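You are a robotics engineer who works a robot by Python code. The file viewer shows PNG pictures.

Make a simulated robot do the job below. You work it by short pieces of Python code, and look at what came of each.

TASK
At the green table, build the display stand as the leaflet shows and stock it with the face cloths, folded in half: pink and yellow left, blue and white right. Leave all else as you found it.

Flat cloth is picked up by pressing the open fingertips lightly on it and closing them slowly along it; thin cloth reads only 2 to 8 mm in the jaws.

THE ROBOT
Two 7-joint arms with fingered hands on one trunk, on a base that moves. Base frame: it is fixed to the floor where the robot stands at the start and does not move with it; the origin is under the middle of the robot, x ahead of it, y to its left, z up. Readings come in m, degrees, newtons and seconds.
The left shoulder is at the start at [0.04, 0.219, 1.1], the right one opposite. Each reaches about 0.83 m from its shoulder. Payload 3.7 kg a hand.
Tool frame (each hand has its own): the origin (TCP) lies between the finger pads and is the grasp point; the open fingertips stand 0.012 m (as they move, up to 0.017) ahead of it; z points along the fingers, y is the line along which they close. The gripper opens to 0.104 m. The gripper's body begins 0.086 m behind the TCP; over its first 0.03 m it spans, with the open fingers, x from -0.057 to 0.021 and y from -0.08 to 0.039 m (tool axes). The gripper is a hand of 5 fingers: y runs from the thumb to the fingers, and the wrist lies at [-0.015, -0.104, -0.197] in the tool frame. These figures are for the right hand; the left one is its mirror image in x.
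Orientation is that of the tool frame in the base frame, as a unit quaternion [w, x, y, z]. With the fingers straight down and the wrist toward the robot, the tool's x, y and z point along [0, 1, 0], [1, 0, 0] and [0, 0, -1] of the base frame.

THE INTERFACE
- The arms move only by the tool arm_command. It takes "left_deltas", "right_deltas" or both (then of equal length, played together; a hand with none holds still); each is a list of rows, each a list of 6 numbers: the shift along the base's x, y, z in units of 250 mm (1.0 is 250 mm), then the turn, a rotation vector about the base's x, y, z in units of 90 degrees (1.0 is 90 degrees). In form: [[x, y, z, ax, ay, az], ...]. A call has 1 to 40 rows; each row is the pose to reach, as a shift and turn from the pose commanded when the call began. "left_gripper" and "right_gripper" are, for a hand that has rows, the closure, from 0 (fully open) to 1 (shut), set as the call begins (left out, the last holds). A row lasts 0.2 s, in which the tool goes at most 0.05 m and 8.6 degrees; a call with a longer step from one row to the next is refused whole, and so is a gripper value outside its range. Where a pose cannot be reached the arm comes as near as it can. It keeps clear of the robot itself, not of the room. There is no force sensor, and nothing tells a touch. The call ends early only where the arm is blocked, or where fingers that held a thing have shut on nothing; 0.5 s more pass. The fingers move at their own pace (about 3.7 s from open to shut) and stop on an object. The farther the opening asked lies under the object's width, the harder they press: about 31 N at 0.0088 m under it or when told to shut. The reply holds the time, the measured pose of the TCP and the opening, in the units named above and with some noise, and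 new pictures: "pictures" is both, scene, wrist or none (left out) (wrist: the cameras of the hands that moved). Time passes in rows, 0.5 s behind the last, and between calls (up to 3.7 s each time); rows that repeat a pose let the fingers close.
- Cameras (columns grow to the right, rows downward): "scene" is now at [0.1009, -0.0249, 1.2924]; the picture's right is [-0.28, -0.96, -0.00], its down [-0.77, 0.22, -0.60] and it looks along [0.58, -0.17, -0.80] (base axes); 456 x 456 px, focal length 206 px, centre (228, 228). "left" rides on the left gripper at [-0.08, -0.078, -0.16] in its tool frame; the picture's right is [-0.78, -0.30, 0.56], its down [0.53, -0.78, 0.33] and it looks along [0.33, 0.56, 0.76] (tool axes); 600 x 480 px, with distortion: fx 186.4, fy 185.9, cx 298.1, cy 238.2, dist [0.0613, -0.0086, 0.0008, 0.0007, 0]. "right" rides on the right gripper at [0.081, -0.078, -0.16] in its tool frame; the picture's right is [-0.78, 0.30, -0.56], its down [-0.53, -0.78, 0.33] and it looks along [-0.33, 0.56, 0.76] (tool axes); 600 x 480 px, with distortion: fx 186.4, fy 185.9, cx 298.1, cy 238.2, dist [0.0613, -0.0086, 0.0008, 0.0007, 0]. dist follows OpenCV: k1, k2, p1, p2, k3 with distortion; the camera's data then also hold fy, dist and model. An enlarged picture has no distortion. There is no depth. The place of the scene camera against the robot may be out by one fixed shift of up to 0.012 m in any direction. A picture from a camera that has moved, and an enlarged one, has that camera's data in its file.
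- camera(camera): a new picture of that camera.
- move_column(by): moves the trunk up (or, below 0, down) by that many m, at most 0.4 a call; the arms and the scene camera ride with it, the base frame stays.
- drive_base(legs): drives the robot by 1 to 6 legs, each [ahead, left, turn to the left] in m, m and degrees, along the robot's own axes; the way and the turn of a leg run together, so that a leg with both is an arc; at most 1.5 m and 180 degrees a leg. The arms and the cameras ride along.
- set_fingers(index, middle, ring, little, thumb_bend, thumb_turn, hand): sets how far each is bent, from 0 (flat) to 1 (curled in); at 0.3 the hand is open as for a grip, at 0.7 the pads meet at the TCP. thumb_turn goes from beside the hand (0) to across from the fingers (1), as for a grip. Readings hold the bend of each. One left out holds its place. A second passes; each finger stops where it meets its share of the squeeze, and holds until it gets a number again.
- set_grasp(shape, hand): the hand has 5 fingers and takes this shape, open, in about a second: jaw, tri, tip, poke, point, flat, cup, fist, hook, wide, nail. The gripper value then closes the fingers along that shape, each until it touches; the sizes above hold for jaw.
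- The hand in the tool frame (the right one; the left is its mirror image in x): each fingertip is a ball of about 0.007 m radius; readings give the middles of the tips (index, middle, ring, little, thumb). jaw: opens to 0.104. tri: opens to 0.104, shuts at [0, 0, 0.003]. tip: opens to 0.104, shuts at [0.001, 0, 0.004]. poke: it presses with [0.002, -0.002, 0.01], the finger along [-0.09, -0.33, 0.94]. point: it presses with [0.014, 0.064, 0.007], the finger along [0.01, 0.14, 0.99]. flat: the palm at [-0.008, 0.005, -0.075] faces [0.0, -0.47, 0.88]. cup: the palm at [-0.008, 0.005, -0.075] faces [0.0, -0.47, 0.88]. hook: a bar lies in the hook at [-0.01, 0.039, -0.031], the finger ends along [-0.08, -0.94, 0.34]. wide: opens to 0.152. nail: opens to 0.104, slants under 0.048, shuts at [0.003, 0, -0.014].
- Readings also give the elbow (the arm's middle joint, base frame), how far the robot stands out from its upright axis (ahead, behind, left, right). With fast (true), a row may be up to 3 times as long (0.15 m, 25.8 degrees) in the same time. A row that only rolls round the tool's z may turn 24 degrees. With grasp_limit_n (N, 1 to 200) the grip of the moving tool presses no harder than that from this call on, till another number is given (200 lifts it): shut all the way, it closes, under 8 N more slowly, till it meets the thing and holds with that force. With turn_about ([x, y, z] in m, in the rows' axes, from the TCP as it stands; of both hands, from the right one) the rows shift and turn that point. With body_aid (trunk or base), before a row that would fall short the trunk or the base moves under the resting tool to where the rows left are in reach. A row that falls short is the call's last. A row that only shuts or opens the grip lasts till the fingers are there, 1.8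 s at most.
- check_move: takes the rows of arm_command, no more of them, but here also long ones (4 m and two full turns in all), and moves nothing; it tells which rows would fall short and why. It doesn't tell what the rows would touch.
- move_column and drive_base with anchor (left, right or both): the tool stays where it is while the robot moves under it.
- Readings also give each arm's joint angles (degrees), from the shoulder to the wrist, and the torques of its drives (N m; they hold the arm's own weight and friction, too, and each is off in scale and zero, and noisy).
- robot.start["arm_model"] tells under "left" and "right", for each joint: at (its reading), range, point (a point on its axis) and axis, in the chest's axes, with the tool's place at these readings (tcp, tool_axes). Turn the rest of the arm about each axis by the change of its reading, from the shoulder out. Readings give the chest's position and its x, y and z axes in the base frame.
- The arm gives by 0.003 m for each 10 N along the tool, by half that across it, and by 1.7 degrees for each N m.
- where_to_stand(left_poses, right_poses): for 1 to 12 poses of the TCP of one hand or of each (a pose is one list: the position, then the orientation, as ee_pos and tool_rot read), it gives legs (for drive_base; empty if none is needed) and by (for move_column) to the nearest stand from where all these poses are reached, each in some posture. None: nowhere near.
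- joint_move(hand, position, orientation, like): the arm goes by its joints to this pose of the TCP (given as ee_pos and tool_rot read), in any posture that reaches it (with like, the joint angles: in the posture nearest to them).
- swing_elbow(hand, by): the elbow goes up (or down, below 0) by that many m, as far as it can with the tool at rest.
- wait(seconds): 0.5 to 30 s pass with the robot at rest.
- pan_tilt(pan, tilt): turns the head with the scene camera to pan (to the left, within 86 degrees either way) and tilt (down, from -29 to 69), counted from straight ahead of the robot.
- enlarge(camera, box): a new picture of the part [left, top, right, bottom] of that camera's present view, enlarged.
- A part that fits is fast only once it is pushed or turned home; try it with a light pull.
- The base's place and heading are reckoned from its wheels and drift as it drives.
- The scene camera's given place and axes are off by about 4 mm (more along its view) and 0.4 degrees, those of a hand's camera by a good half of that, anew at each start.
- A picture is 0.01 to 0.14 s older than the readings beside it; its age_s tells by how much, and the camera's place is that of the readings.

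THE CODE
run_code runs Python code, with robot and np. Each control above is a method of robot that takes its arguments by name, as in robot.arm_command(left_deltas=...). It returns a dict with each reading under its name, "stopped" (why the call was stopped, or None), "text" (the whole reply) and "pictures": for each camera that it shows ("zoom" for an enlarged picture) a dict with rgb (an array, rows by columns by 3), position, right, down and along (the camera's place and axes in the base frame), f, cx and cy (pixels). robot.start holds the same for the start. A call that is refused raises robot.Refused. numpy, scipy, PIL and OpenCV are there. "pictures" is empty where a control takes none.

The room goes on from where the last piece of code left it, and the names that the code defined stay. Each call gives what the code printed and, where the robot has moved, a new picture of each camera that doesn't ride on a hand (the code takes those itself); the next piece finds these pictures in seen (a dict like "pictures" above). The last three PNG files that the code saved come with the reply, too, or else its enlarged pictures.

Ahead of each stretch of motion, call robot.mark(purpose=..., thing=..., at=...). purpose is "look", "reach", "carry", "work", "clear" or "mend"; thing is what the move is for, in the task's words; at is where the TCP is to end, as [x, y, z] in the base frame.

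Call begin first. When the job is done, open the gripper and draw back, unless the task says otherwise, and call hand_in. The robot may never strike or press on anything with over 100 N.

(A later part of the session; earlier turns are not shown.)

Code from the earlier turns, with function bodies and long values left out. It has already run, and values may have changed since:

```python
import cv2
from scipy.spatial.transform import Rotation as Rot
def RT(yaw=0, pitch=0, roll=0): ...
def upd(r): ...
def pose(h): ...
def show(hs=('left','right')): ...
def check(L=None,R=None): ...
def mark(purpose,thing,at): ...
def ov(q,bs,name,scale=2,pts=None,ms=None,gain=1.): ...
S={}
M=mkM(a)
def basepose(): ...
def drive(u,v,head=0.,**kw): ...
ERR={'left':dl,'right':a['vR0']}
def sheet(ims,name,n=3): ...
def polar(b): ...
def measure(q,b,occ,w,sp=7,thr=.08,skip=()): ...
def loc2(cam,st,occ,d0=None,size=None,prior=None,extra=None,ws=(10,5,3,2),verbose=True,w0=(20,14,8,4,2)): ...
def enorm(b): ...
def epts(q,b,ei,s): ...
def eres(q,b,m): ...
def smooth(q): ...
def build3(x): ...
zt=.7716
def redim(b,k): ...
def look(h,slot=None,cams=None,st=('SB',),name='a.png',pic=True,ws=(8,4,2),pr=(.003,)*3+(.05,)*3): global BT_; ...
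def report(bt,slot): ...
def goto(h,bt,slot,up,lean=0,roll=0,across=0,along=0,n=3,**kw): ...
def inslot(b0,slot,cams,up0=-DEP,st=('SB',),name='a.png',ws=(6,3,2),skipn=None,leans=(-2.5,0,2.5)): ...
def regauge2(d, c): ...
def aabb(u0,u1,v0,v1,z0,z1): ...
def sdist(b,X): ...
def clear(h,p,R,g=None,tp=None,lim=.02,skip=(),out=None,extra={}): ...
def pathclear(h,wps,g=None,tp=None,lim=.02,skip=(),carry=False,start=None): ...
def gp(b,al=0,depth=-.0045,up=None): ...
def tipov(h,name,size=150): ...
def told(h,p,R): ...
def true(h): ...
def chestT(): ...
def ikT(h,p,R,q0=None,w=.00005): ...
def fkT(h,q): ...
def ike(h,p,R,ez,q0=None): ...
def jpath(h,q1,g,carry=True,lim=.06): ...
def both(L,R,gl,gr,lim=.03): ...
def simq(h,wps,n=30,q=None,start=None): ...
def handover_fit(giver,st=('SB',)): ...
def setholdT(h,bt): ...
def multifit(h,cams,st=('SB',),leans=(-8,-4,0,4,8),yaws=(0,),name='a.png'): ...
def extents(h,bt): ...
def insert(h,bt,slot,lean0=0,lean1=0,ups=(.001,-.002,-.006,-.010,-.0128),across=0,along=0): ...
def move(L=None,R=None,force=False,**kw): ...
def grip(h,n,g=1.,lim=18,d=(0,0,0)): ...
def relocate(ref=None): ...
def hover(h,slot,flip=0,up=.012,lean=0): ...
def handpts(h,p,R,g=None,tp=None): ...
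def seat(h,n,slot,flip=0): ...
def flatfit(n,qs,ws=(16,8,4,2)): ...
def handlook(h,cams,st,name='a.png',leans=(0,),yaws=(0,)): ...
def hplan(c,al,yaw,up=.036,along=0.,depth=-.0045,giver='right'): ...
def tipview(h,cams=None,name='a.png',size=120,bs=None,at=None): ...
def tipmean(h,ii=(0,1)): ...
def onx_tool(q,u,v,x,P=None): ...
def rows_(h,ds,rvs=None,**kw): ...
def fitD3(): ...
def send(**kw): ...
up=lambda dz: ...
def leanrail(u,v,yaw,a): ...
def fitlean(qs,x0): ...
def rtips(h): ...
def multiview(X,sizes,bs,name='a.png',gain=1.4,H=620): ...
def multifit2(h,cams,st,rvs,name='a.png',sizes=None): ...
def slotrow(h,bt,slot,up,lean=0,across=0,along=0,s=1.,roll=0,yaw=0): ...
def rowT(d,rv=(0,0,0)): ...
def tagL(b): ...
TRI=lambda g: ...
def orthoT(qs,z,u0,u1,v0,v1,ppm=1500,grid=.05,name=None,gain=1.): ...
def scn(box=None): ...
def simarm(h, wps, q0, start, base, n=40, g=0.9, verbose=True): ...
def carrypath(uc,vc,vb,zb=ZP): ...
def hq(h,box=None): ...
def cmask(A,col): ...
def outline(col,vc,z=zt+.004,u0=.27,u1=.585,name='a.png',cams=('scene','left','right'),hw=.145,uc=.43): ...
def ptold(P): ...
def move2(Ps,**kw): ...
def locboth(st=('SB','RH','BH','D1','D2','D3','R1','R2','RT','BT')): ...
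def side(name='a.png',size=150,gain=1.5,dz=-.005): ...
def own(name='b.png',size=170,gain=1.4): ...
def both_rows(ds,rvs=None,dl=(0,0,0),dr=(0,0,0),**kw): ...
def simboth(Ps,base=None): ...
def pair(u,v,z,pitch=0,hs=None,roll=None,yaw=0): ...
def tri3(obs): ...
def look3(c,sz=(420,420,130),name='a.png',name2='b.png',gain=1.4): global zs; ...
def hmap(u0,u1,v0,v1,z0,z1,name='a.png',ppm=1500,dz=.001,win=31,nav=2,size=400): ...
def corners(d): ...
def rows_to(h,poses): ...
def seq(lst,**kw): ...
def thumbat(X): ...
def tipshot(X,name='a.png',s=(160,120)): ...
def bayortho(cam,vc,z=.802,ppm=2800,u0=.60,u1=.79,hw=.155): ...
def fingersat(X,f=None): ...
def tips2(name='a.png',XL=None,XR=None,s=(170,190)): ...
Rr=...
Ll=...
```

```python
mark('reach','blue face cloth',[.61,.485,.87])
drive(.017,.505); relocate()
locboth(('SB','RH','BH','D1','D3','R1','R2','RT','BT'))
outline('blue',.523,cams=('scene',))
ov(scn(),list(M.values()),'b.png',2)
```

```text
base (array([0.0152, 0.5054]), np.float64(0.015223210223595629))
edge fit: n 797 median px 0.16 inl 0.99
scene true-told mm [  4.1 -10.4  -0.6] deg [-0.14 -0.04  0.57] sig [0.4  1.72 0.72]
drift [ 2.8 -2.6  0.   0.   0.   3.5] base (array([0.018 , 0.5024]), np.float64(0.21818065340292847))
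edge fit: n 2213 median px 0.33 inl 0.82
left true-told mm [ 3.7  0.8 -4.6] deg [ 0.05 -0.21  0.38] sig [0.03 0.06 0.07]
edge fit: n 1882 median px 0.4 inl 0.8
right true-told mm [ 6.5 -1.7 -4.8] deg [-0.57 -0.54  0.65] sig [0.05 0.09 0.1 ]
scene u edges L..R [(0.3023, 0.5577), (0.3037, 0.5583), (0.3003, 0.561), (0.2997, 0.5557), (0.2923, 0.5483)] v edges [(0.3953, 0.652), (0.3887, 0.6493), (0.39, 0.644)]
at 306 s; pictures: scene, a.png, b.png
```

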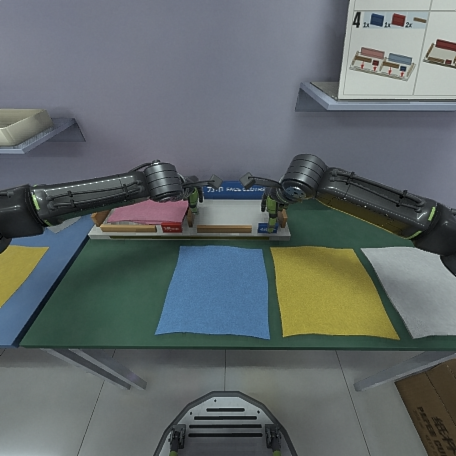

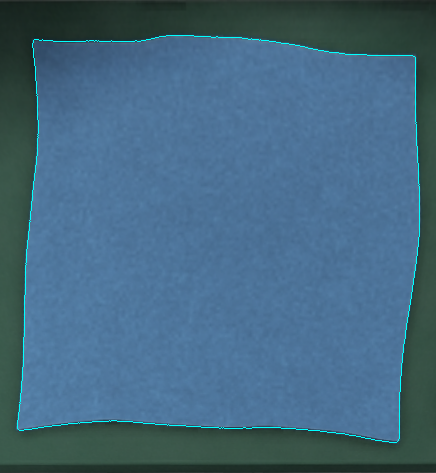

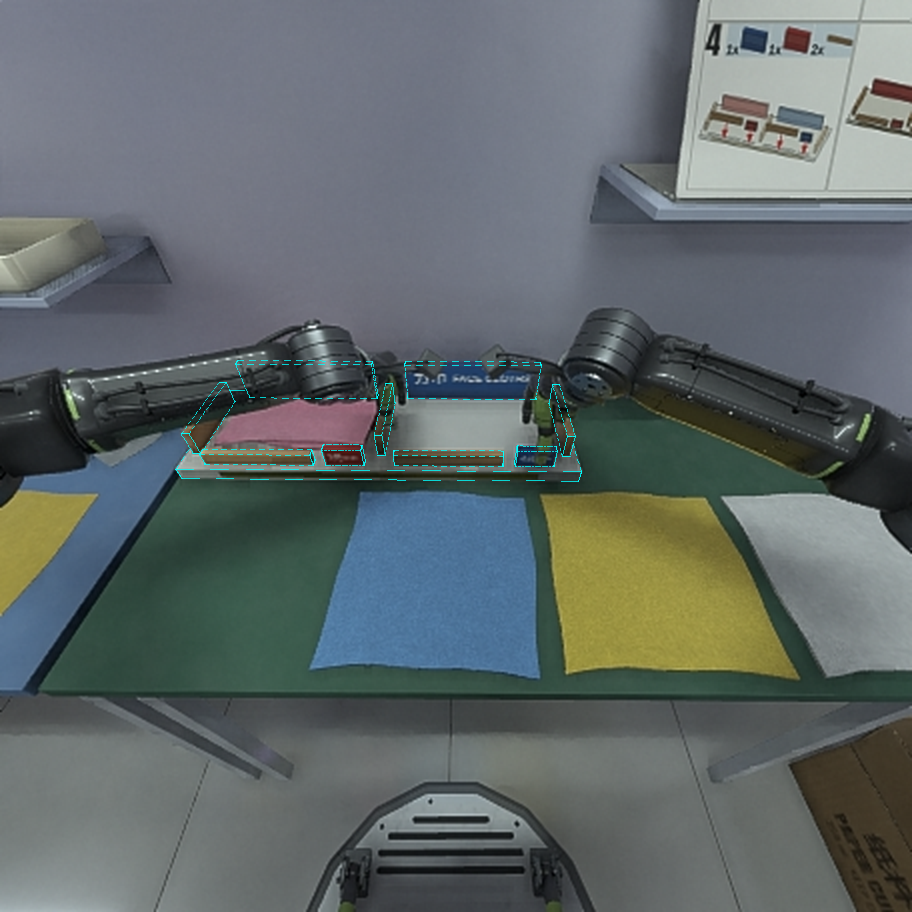

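```python
for h in('left','right'): upd(robot.set_grasp(shape='tip',hand=h)); print(h,S[h+'_width'],np.array(S[h+'_fingertips']).round(4).tolist())
show()
EP={'left':np.array([.001,.0018,-.0067]),'right':np.array([.0031,-.0012,-.0054])}
for h in EP: ERR[h][:3]=EP[h]
HS=.105; ROLL=5
Ps=[pair(.53,.505,.872,4,yaw=-1),pair(.445,.519,.84,0,yaw=-2),pair(.4215,.521,.803,0,yaw=-2.1)]
L,R=simboth(Ps); check(L,R)
```

```text
left 0.0926 [[-0.0016, 0.0581, 0.0023], [0.0093, -0.004, -0.0447], [0.0252, -0.0072, -0.0561], [0.0358, -0.008, -0.0625], [0.0006, -0.0595, 0.002]]
right 0.0963 [[0.0004, 0.0585, 0.0026], [-0.0089, -0.0045, -0.0449], [-0.0249, -0.0076, -0.0566], [-0.0361, -0.0094, -0.0618], [0.0, -0.0596, 0.0008]]
left T [0.6408 0.5922 0.8719] ypr [-0.06 12.19 -5.97] w 0.0923 q [90.4, 32.5, -93.8, 94.2, 44.8, -61.7, 76.4] elbow [0.34 0.88 1.06]
right T [0.5833 0.3823 0.8695] ypr [-0.51  0.02  3.69] w 0.0963 q [81.9, 37.1, -77.7, 100.5, 53.2, -78.3, 65.1] elbow [0.32 0.11 1.03]
left end q [ 86.  49. -99. 135.  43. -77.  92.] margins [ 76.  55.  48.   9. 109.  38.  80.] elbow [0.28 0.95 1.04] minz 1.04 {'D3': (27.6, 'f1', 0.0)}
right end q [ 72.  40. -84. 134.  39. -93.  95.] margins [ 88.  60.  63.  10. 111.  22.  77.] elbow [0.31 0.1  0.98] minz 0.98 {}
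{'hands': (21.7, 'cam/cam', 0.54)}
every row is in reach
left fingertips at the last pose, as now bent (base frame): [[0.628, 0.462, 0.807], [0.573, 0.495, 0.856], [0.576, 0.512, 0.863], [0.579, 0.523, 0.868], [0.517, 0.5, 0.808]]
right fingertips at the last pose, as now bent (base frame): [[0.558, 0.268, 0.806], [0.496, 0.275, 0.854], [0.487, 0.26, 0.862], [0.482, 0.25, 0.867], [0.447, 0.306, 0.808]]
at 308 s; pictures: scene
```

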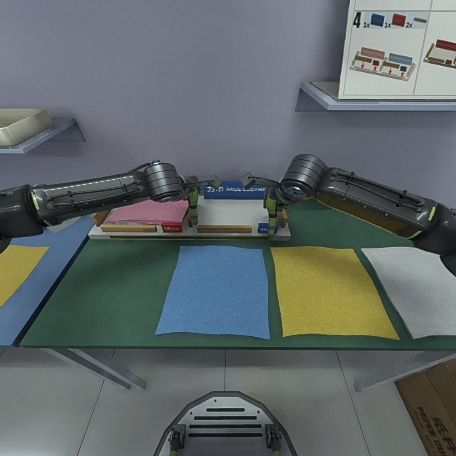

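```python
mark('reach','blue face cloth',[.4215,.521,.803])
move2(Ps,gl=.56,gr=.56,step=.026)
locboth(('SB','RH','BH','D1','D3','R1','R2','RT','BT'))
for h in('left','right'): print(h,true(h)[0].round(4),rtips(h)[[0,4]].round(4).tolist(),np.array(S[h+'_fingertips'])[[0,4]].round(4).tolist())
side('b.png',150)
outline('blue',.523,cams=('left','right'))
```

```text
left T [0.4234 0.6241 0.8095] ypr [-2.49 -0.17 -5.37] w 0.0459 q [85.6, 49.5, -97.7, 135.0, 43.1, -77.4, 91.5] elbow [0.28 0.95 1.04]
right T [0.4125 0.4175 0.809 ] ypr [-2.71 -0.5   5.42] w 0.0458 q [71.9, 39.8, -83.7, 134.7, 39.2, -93.9, 94.8] elbow [0.3  0.1  0.98]
edge fit: n 3421 median px 0.36 inl 0.7
left true-told mm [ 0.4  0.2 -6.5] deg [0.13 0.02 0.41] sig [0.07 0.09 0.08]
edge fit: n 2123 median px 0.36 inl 0.71
right true-told mm [ 3.8 -1.9 -5.2] deg [-0.44 -0.23  0.78] sig [0.07 0.13 0.08]
left [0.4238 0.6242 0.803 ] [[0.4531, 0.6225, 0.7999], [0.3937, 0.6247, 0.7998]] [[-0.0004, 0.0293, 0.003], [-0.0003, -0.0301, 0.0033]]
right [0.4163 0.4156 0.8038] [[0.4487, 0.415, 0.7974], [0.3877, 0.4176, 0.7995]] [[0.0, 0.0299, 0.0042], [0.0007, -0.0311, 0.0025]]
left u edges L..R [(0.3037, 0.5577), (0.305, 0.5577), (0.3017, 0.5603), (0.313, 0.5557), (0.3663, 0.5483)] v edges [(0.4073, 0.6507), (0.3873, 0.6493), (0.3887, 0.628)]
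right u edges L..R [(0.387, 0.5583), (0.3243, 0.559), (0.3003, 0.5617), (0.3003, 0.557), (0.293, 0.5497)] v edges [(0.4, 0.6213), (0.3867, 0.6493), (0.3947, 0.6567)]
at 311 s; pictures: scene, b.png, a.png
```

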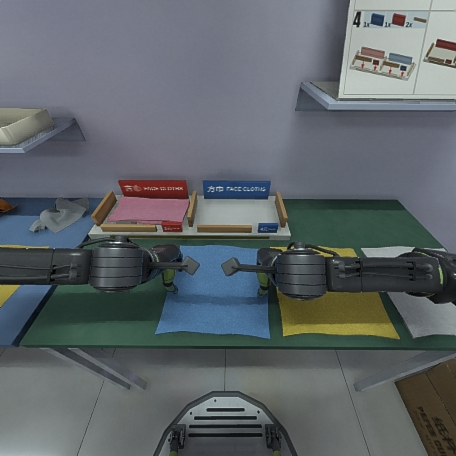

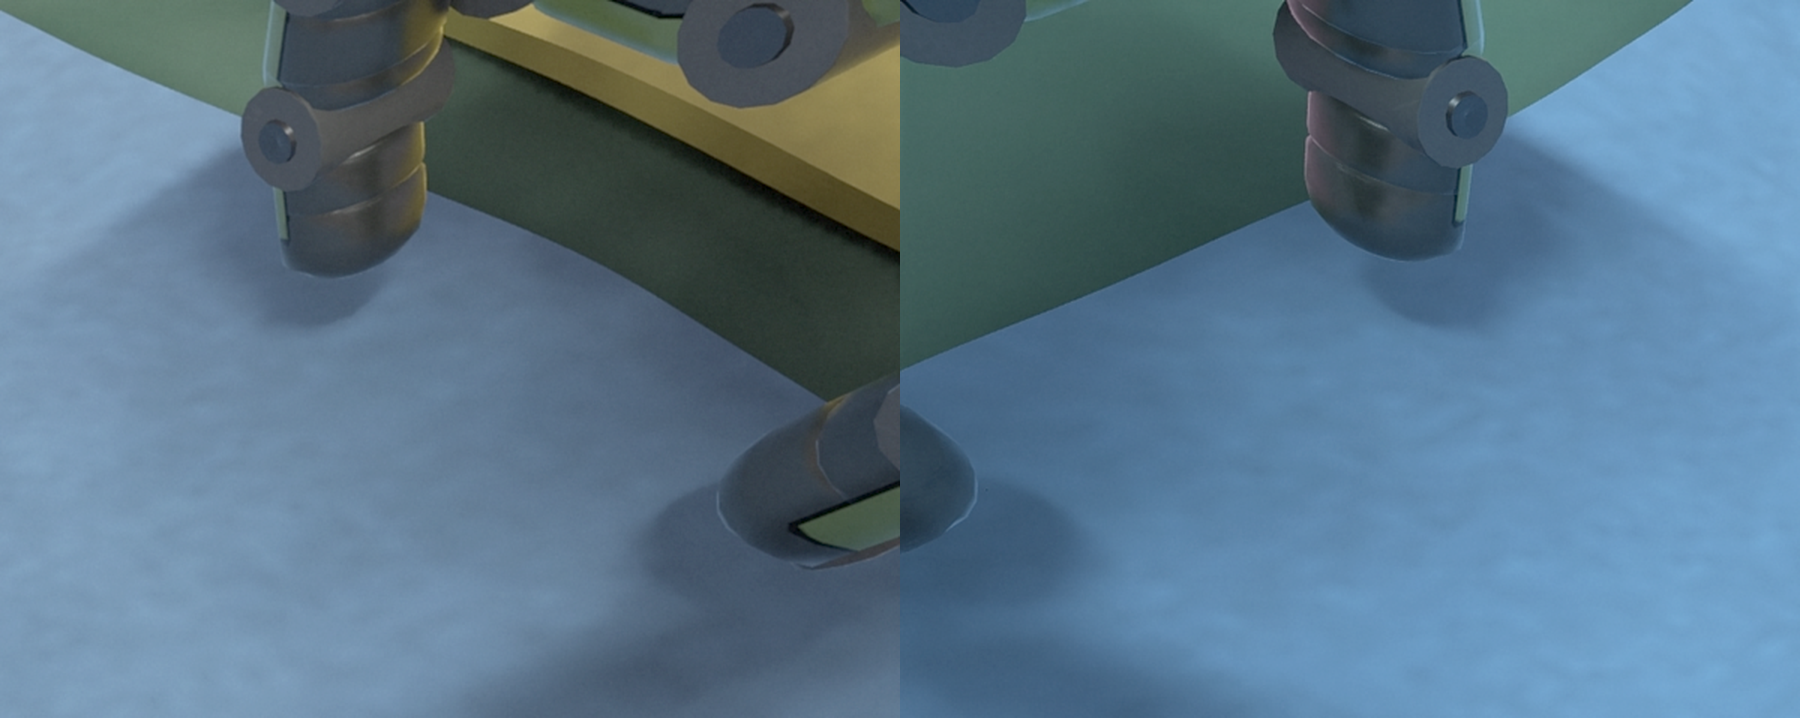

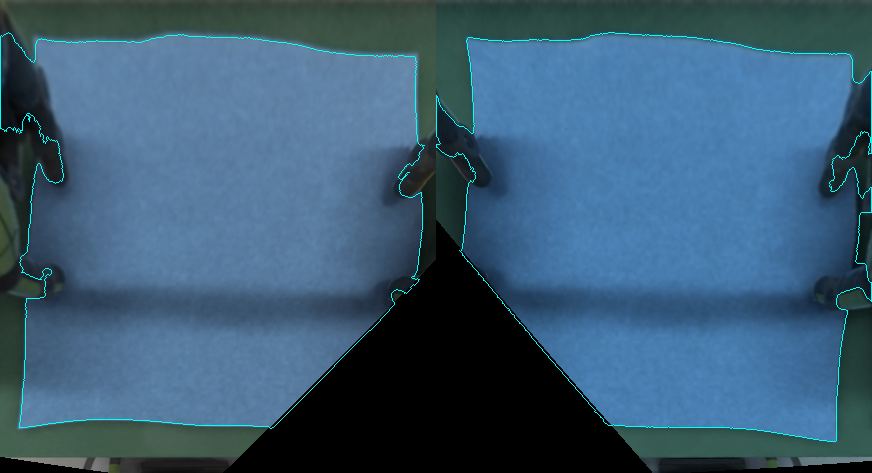

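```python
def descend(dl,dr,pl=0,pr=0,n=5):
    fr=np.array([.3,.58,.8,.93,1.0]) if n==5 else np.linspace(0,1,n+1)[1:]; p0={h:pose(h)[0].copy() for h in('left','right')}
    rv=lambda p:np.degrees(Rot.from_matrix(RT(0,p)@RT(0,0).T).as_rotvec())
    send(left_deltas=[rowT(np.array(dl)*[min(1,f*1.5),min(1,f*1.5),f],rv(pl*min(1,f*1.5))) for f in fr],right_deltas=[rowT(np.array(dr)*[min(1,f*1.5),min(1,f*1.5),f],rv(pr*min(1,f*1.5))) for f in fr])
    for h,d in(('left',dl),('right',dr)): print(h,'short',((pose(h)[0]-p0[h]-d)*1e3).round(1),rtips(h)[[0,4]].round(4).tolist(),(np.array(S[h+'_fingertips'])[[0,4]]*1e3).round(1).tolist())
descend((.0035,0,-.0175),(.0005,-.001,-.016),0.2,1.5)
side('b.png',130)
```

```text
left T [0.4274 0.6241 0.7933] ypr [-2.58 -0.1  -5.28] w 0.0461 q [83.8, 49.1, -99.8, 133.2, 39.7, -75.4, 92.0] elbow [0.28 0.95 1.03]
right T [0.4134 0.4165 0.7955] ypr [-2.61  0.69  5.7 ] w 0.0461 q [69.7, 40.2, -85.7, 134.4, 34.6, -92.4, 95.3] elbow [0.3  0.09 0.97]
left short [0.5 0.  1.3] [[0.457, 0.6225, 0.7837], [0.3977, 0.6248, 0.7836]] [[-0.4, 29.3, 3.0], [-0.3, -30.1, 3.3]]
right short [0.4 0.  2.5] [[0.4497, 0.4141, 0.7846], [0.3887, 0.4166, 0.7854]] [[0.0, 29.9, 4.2], [0.7, -31.1, 2.5]]
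at 312 s; pictures: scene, b.png
```

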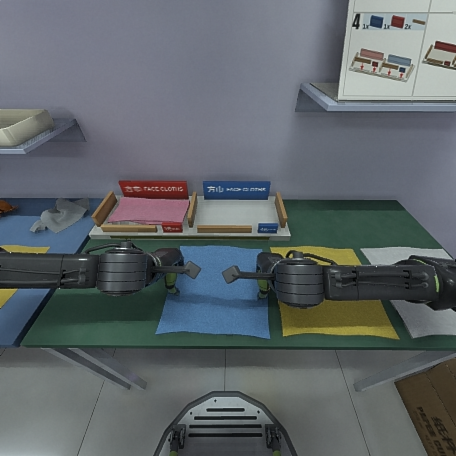

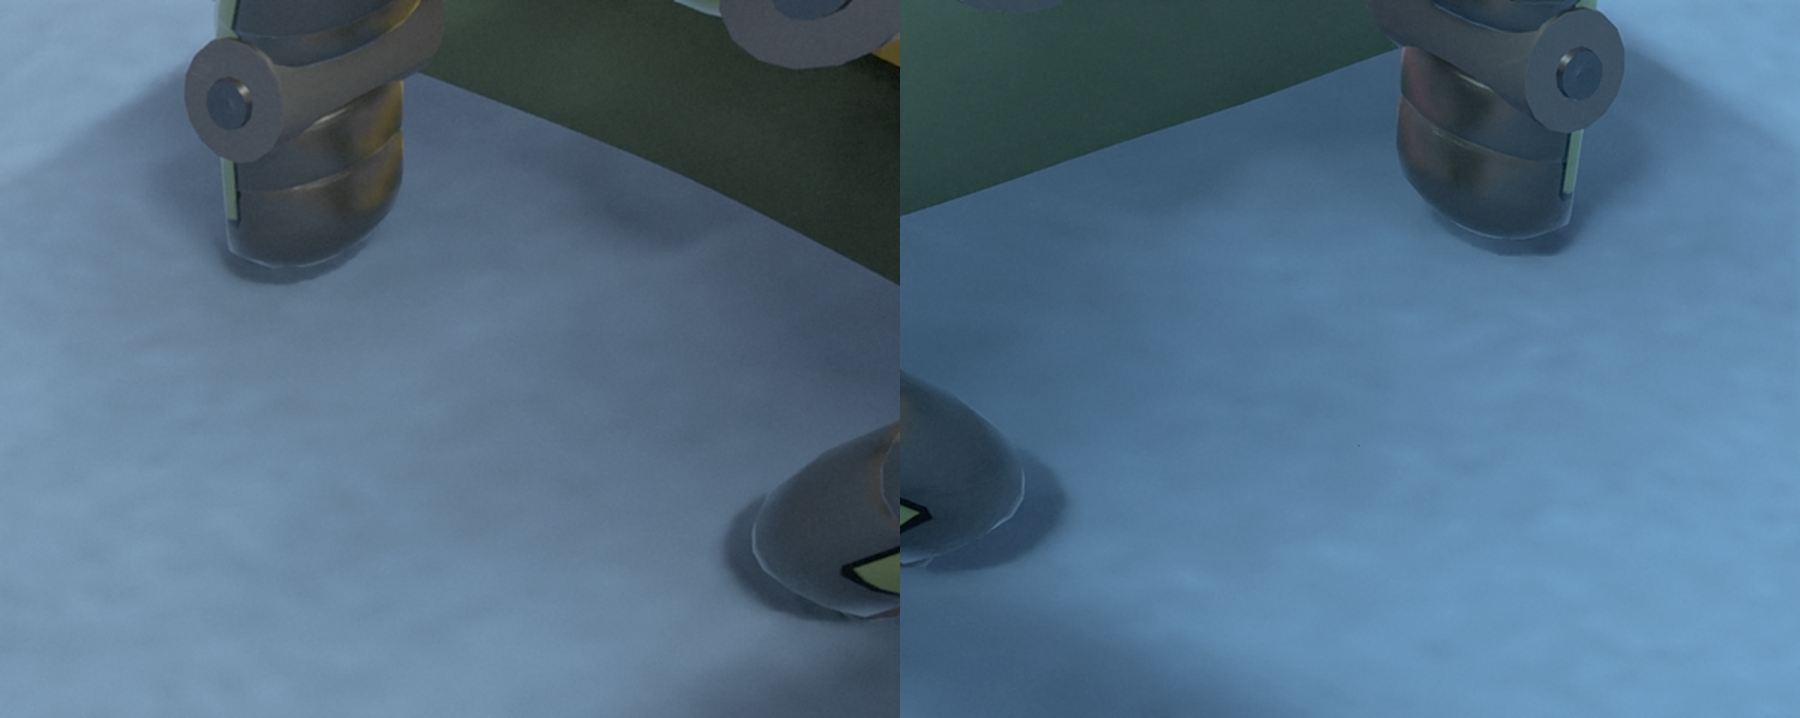

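```python
def edges(col,vc,uc=.425):
    out={}
    for cam,sg in(('left',1),('right',-1)):
        q=hq(cam); A=orthoT([q],zt+.004,.27,.585,vc-.145,vc+.145,3000,grid=0); m=cmask(A,col).astype(np.uint8); n,lab,st,_=cv2.connectedComponentsWithStats(m); m=lab==1+np.argmax(st[1:,4])
        r_=[np.where(m[:,int((.145-sg*d)*3000)])[0] for d in(.09,.095,.10)]; out[cam]=np.array([np.mean([.585-r.max()/3000 for r in r_]),np.mean([.585-r.min()/3000 for r in r_])])
    return out
E0=edges('blue',.523); print(E0)
rvp=lambda p:np.degrees(Rot.from_matrix(RT(0,p)@RT(0,0).T).as_rotvec())
mark('reach','blue face cloth',[.423,.521,.786])
send(left_deltas=[rowT((0,0,-.0012),rvp(1.3))]*3,right_deltas=[rowT((0,0,0),rvp(.3))]*3,left_gripper=.69,right_gripper=.69,grasp_limit_n=24)
E1=edges('blue',.523)
for h in E0: print(h,'near/far edge moved',((E1[h]-E0[h])*1e3).round(1),rtips(h)[[0,4]].round(4).tolist())
side('b.png',130)
```

```text
{'left': array([0.3042, 0.5567]), 'right': array([0.2948, 0.5509])}
left T [0.4278 0.6245 0.791 ] ypr [-2.51  1.36 -5.2 ] w 0.0259 q [83.0, 49.3, -100.2, 134.0, 36.9, -75.8, 93.0] elbow [0.28 0.95 1.03]
right T [0.4131 0.4167 0.7925] ypr [-2.78  0.93  5.67] w 0.028 q [69.3, 40.2, -86.0, 134.6, 33.8, -92.4, 95.5] elbow [0.3  0.09 0.97]
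left near/far edge moved [19.8 -1.3] [[0.4348, 0.6217, 0.7844], [0.4179, 0.6234, 0.7846]]
right near/far edge moved [ 17.4 -19.8] [[0.4265, 0.4195, 0.7857], [0.4077, 0.4172, 0.7843]]
at 313 s; pictures: scene, b.png
```

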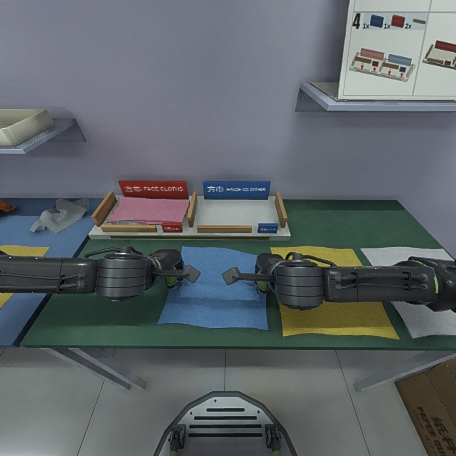

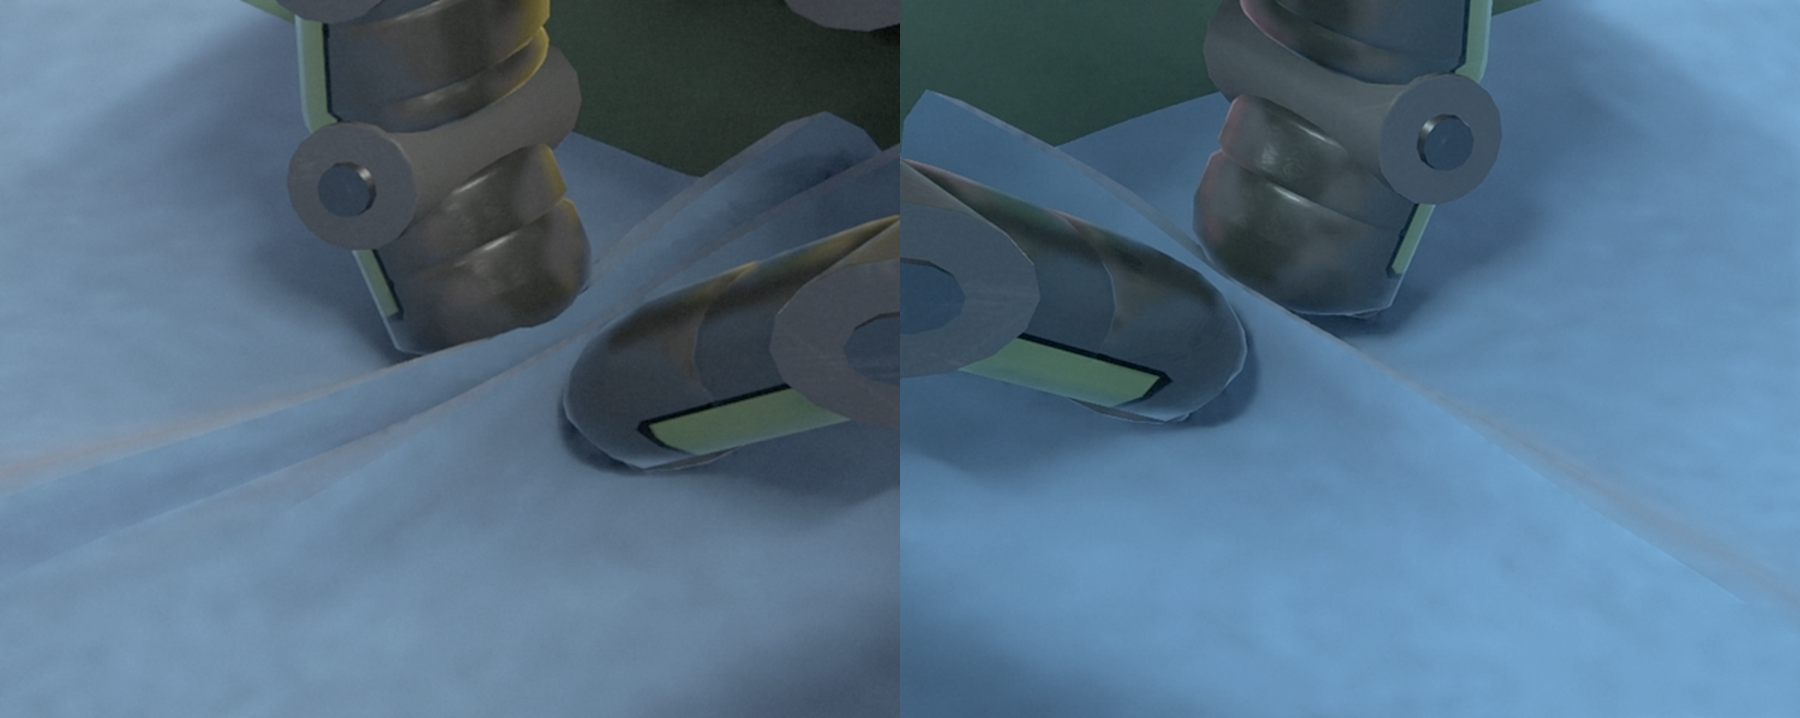

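```python
mark('mend','blue face cloth',[.428,.624,.786])
send(left_deltas=[rowT((0,0,.0005))]*5,left_gripper=.56)
E2=edges('blue',.523)
for h in E0: print(h,'near/far edge vs flat',((E2[h]-E0[h])*1e3).round(1),rtips(h)[[0,4]].round(4).tolist(),S[h+'_width'])
side('b.png',130)
```

```text
left T [0.4281 0.624  0.7922] ypr [-2.57  1.52 -5.17] w 0.0214 q [83.0, 49.1, -100.1, 134.0, 36.9, -75.8, 93.0] elbow [0.28 0.95 1.03]
left near/far edge vs flat [27.7 -2.8] [[0.4432, 0.6222, 0.7848], [0.4207, 0.623, 0.7851]] 0.0214
right near/far edge vs flat [ 17.9 -20.6] [[0.4315, 0.4164, 0.784], [0.408, 0.4175, 0.7861]] 0.0102
at 315 s; pictures: scene, b.png
```

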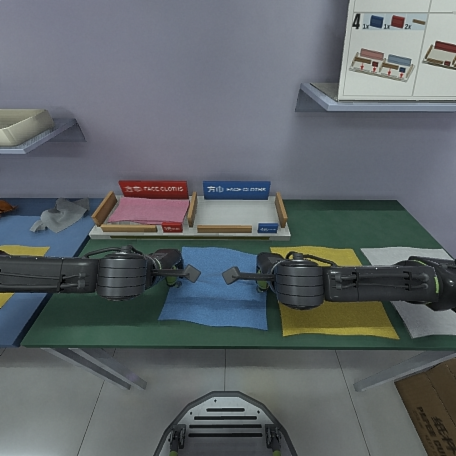

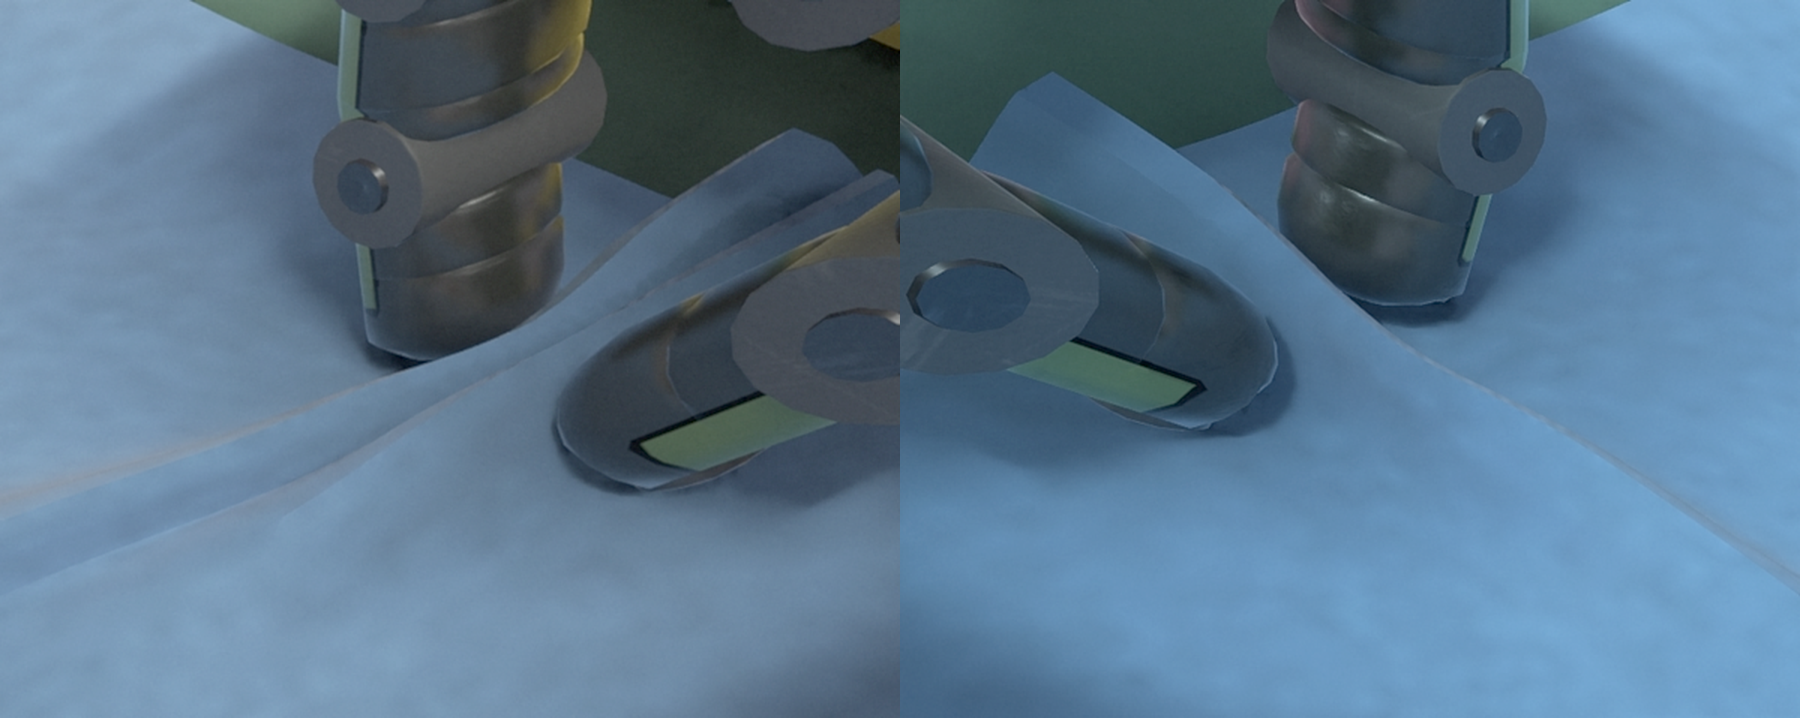

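```python
r=robot.camera(camera='left'); print(r['text'][:2500])
for h in('left','right'): print(h,S[h+'_width'],S[h+'_bend'],S[h+'_fingertips'])
side('b.png',130); own('a.png',200)
```

```text
taken
left 0.0214 [0.66, 0.99, 1.0, 1.0, 0.65, 1.0] [[-0.0013, 0.0147, 0.0014], [0.0093, -0.004, -0.0555], [0.0254, -0.0069, -0.0627], [0.036, -0.0082, -0.0681], [-0.0014, -0.0078, 0.0005]]
right 0.0102 [0.67, 0.94, 0.96, 0.97, 0.65, 1.0] [[0.0009, 0.0113, 0.0043], [-0.0092, -0.0043, -0.0476], [-0.0249, -0.0067, -0.0569], [-0.0361, -0.0084, -0.0624], [0.0015, -0.0122, 0.0017]]
at 315 s; pictures: b.png, a.png
```

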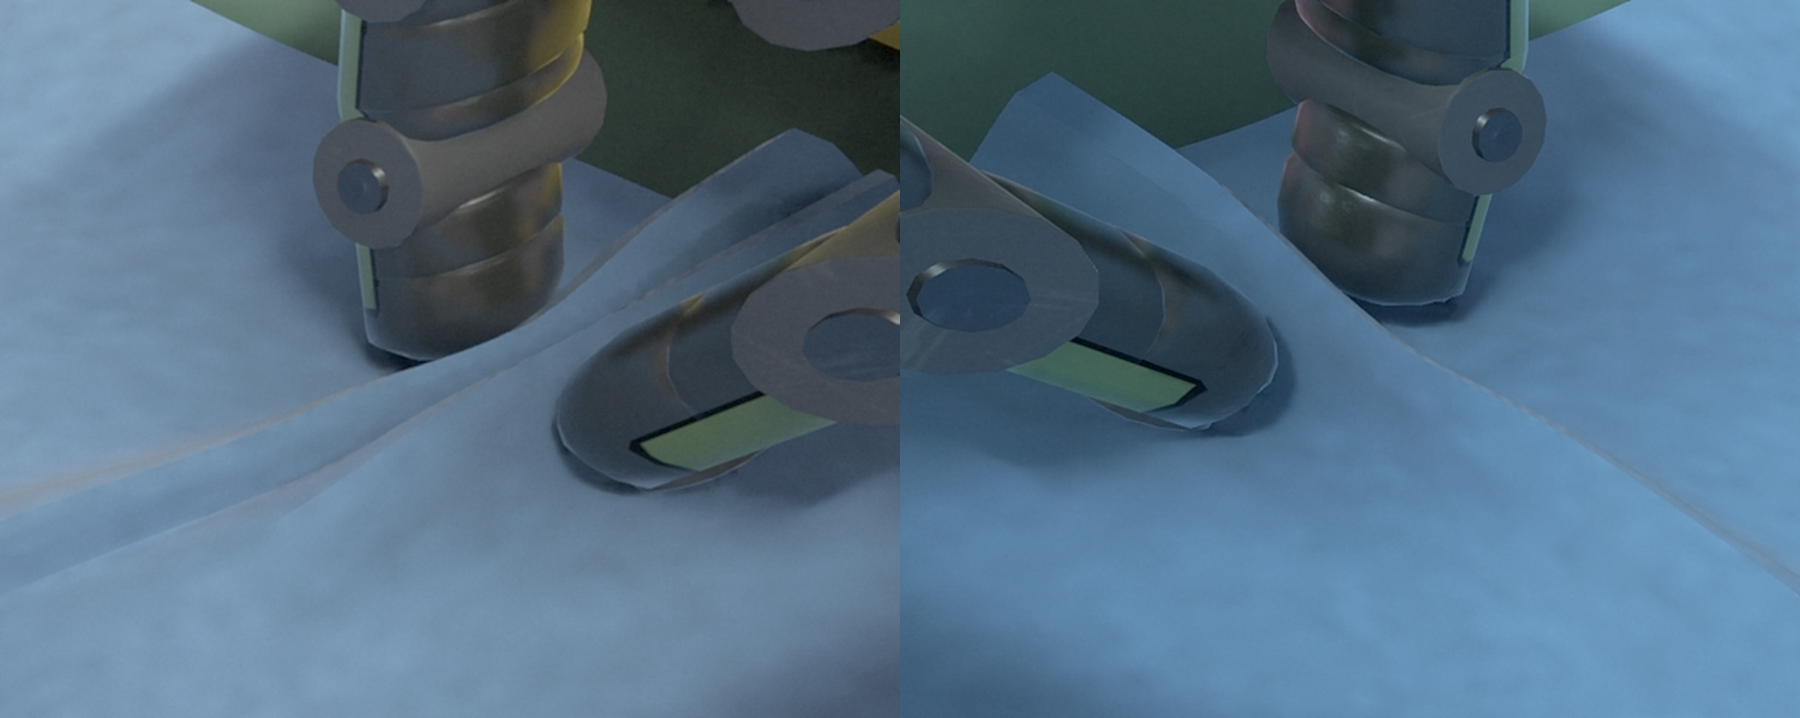

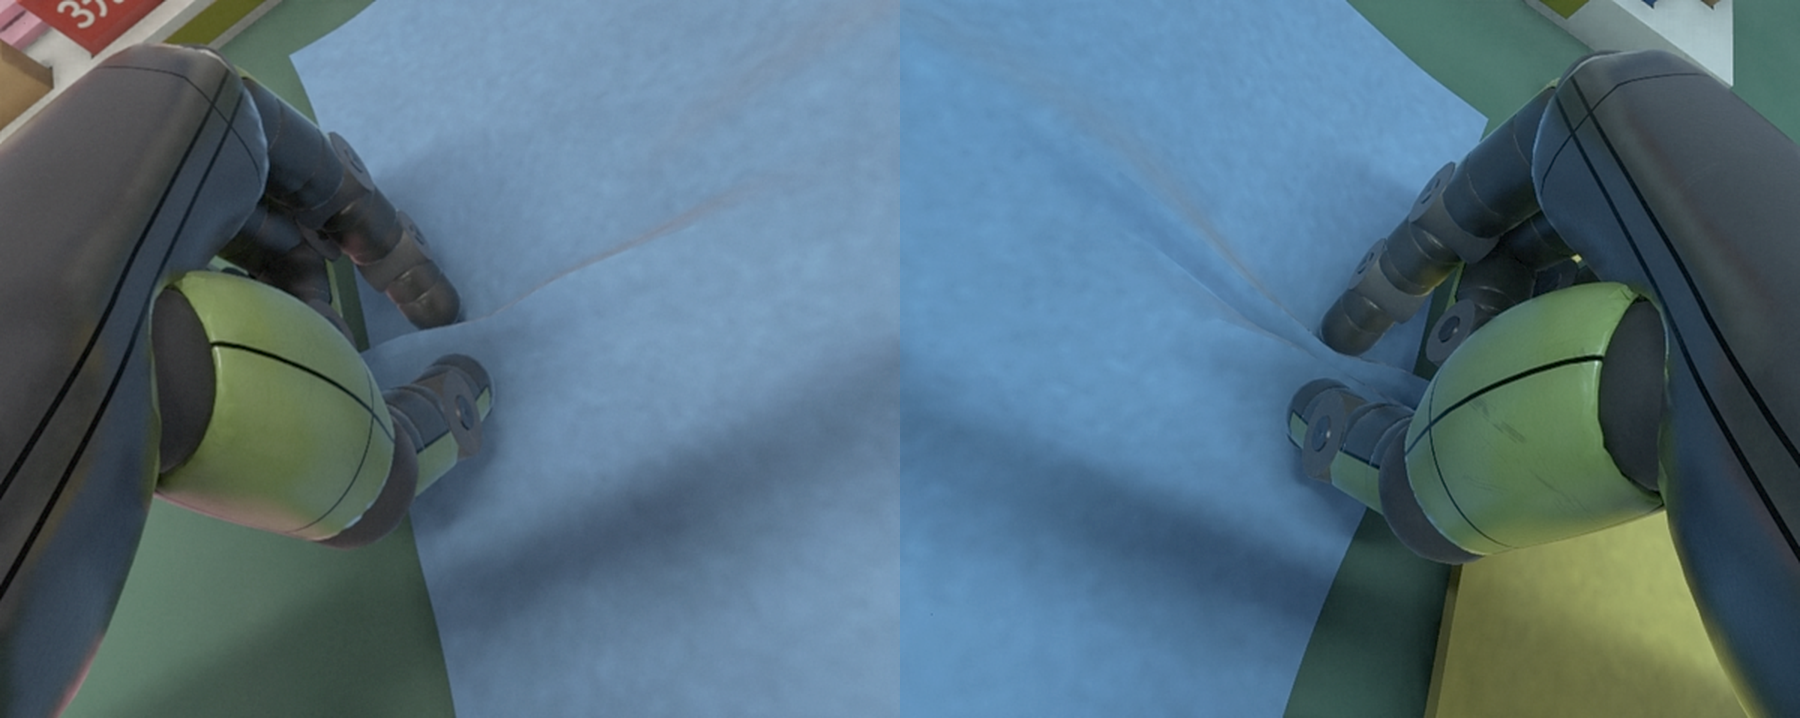

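```python
upd(robot.set_fingers(index=.51,hand='left')); show(['left'])
E2=edges('blue',.523)
for h in E0: t_=rtips(h)[[0,4]]; print(h,'edges',E2[h].round(4),t_.round(4).tolist(),S[h+'_bend'],'near flap',round(t_[1,0]-E2[h][0],4),'far flap',round(E2[h][1]-t_[0,0],4))
side('b.png',150)
```

```text
left T [0.4281 0.624  0.7923] ypr [-2.5   1.52 -5.17] w 0.0258 q [83.0, 49.2, -100.1, 134.0, 37.0, -75.8, 93.0] elbow [0.28 0.95 1.03]
left edges [0.3316 0.5536] [[0.4588, 0.617, 0.7828], [0.4185, 0.6241, 0.7849]] [0.52, 0.98, 0.99, 1.0, 0.65, 1.0] near flap 0.087 far flap 0.0948
right edges [0.3126 0.5304] [[0.4303, 0.4171, 0.7848], [0.408, 0.4175, 0.7861]] [0.67, 0.94, 0.96, 0.97, 0.65, 1.0] near flap 0.0954 far flap 0.1001
at 316 s; pictures: scene, b.png
```

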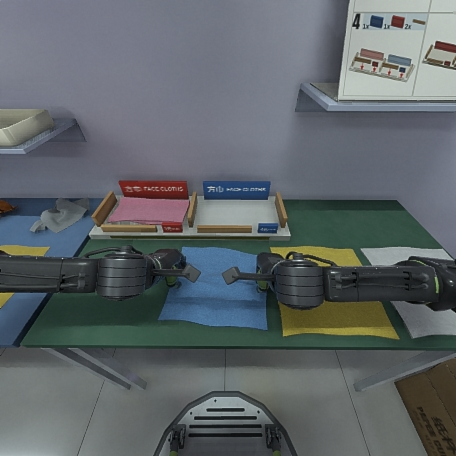

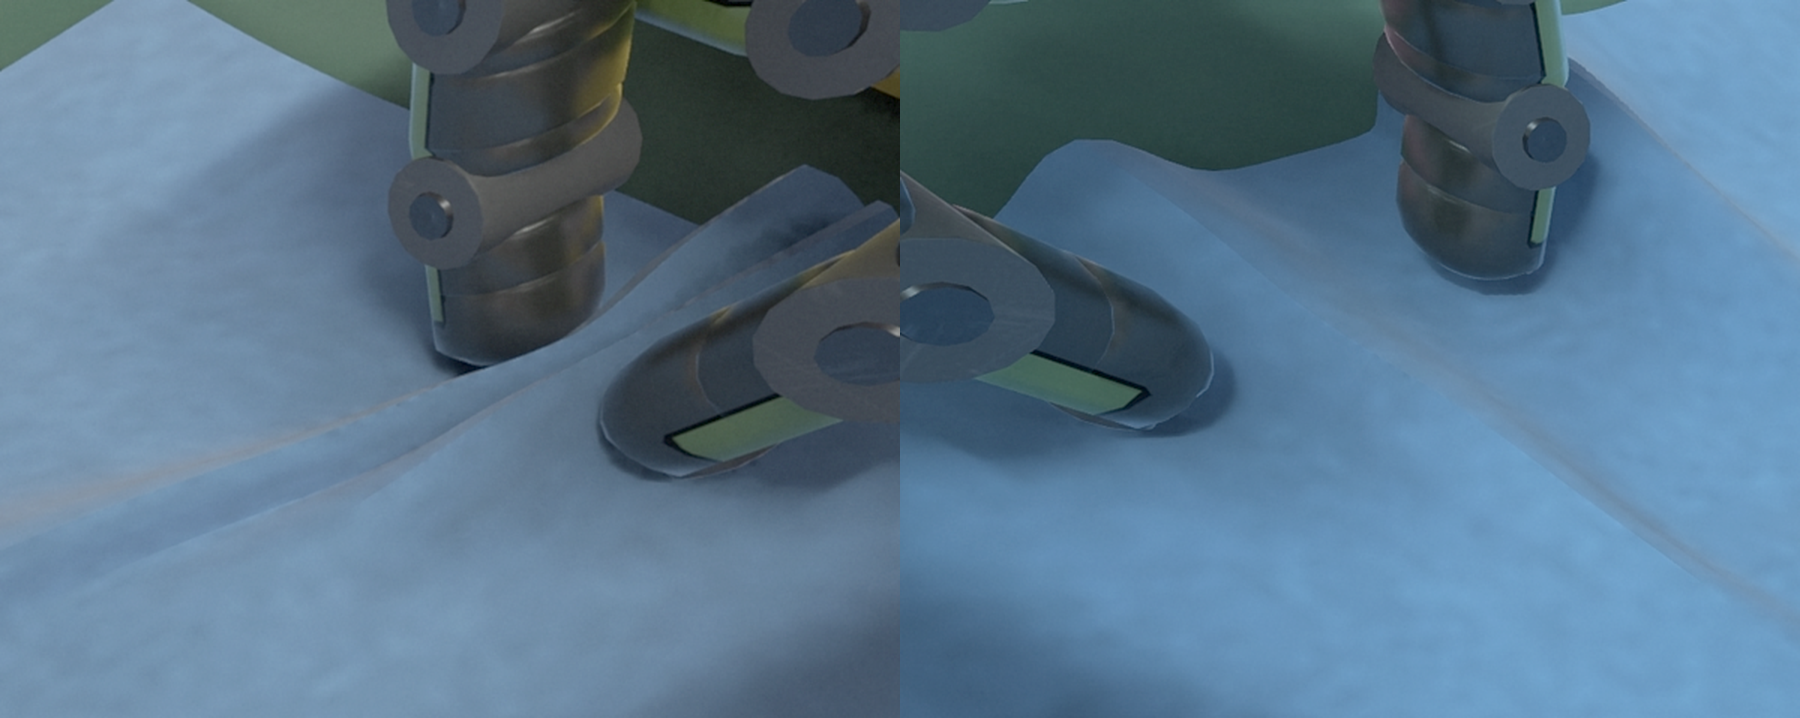

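```python
mark('reach','blue face cloth',[.423,.521,.786])
send(left_deltas=[rowT((0,0,-.0003),rvp(-1.0))]*5,right_deltas=[rowT((0,0,.0008))]*5,left_gripper=1,right_gripper=1,grasp_limit_n=20)
E2=edges('blue',.523)
for h in E0: t_=rtips(h)[[0,4]]; print(h,'edges',E2[h].round(4),t_.round(4).tolist(),S[h+'_bend'],'near flap',round(t_[1,0]-E2[h][0],4),'far flap',round(E2[h][1]-t_[0,0],4))
side('b.png',170)
```

```text
left T [0.4266 0.6238 0.7938] ypr [-2.55  0.4  -5.36] w 0.0038 q [83.5, 49.2, -99.6, 133.6, 38.9, -75.5, 92.3] elbow [0.28 0.95 1.03]
right T [0.4131 0.4168 0.7949] ypr [-2.8   1.32  5.81] w 0.0072 q [69.4, 40.2, -85.9, 134.7, 33.6, -92.5, 95.6] elbow [0.3  0.09 0.97]
left edges [0.3316 0.5541] [[0.4476, 0.6231, 0.783], [0.4229, 0.6238, 0.7833]] [0.59, 0.93, 0.95, 0.96, 0.7, 1.0] near flap 0.0913 far flap 0.1065
right edges [0.3141 0.5302] [[0.4281, 0.4163, 0.7848], [0.41, 0.4163, 0.7859]] [0.7, 1.0, 1.0, 1.0, 0.66, 1.0] near flap 0.0958 far flap 0.1021
at 318 s; pictures: scene, b.png
```

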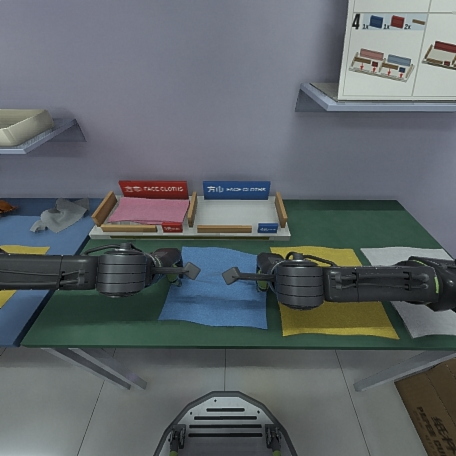

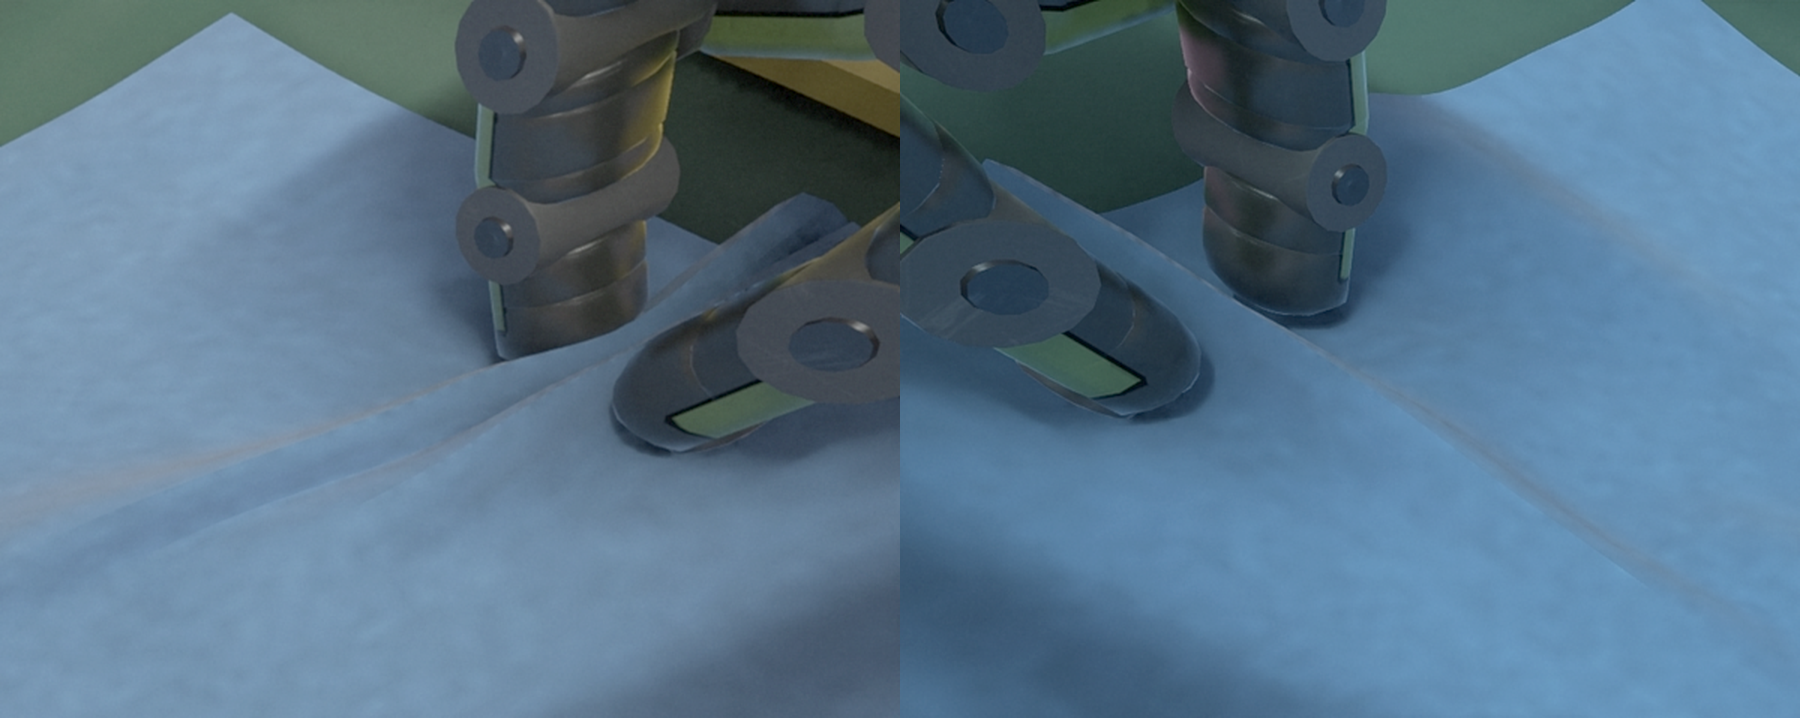

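```python
mark('work','blue face cloth',[.423,.521,.815])
ds=[(0,0,z) for z in (.0008,.0015,.002,.0025,.003,.004,.006,.01,.017,.026)]
both_rows(ds)
side('a.png',220)
```

```text
left T [0.4284 0.6236 0.8167] ypr [-2.46  0.4  -5.36] w 0.0 q [86.3, 49.4, -97.2, 134.6, 43.7, -77.3, 91.0] elbow [0.28 0.95 1.04]
right T [0.4133 0.4167 0.819 ] ypr [-2.64  1.26  5.72] w 0.0058 q [73.2, 40.0, -83.9, 136.0, 38.8, -94.6, 95.6] elbow [0.31 0.09 0.99]
left short [ 1.7 -0.2 -3.1] w 0.0 [[-1.7, 10.0, 4.2], [8.0, -1.8, -57.2], [-0.7, -4.3, 3.3]]
right short [ 0.2 -0.1 -1.9] w 0.0058 [[1.9, 7.4, 4.2], [-8.6, -2.3, -59.2], [1.8, -8.5, 2.6]]
at 321 s; pictures: scene, a.png
```

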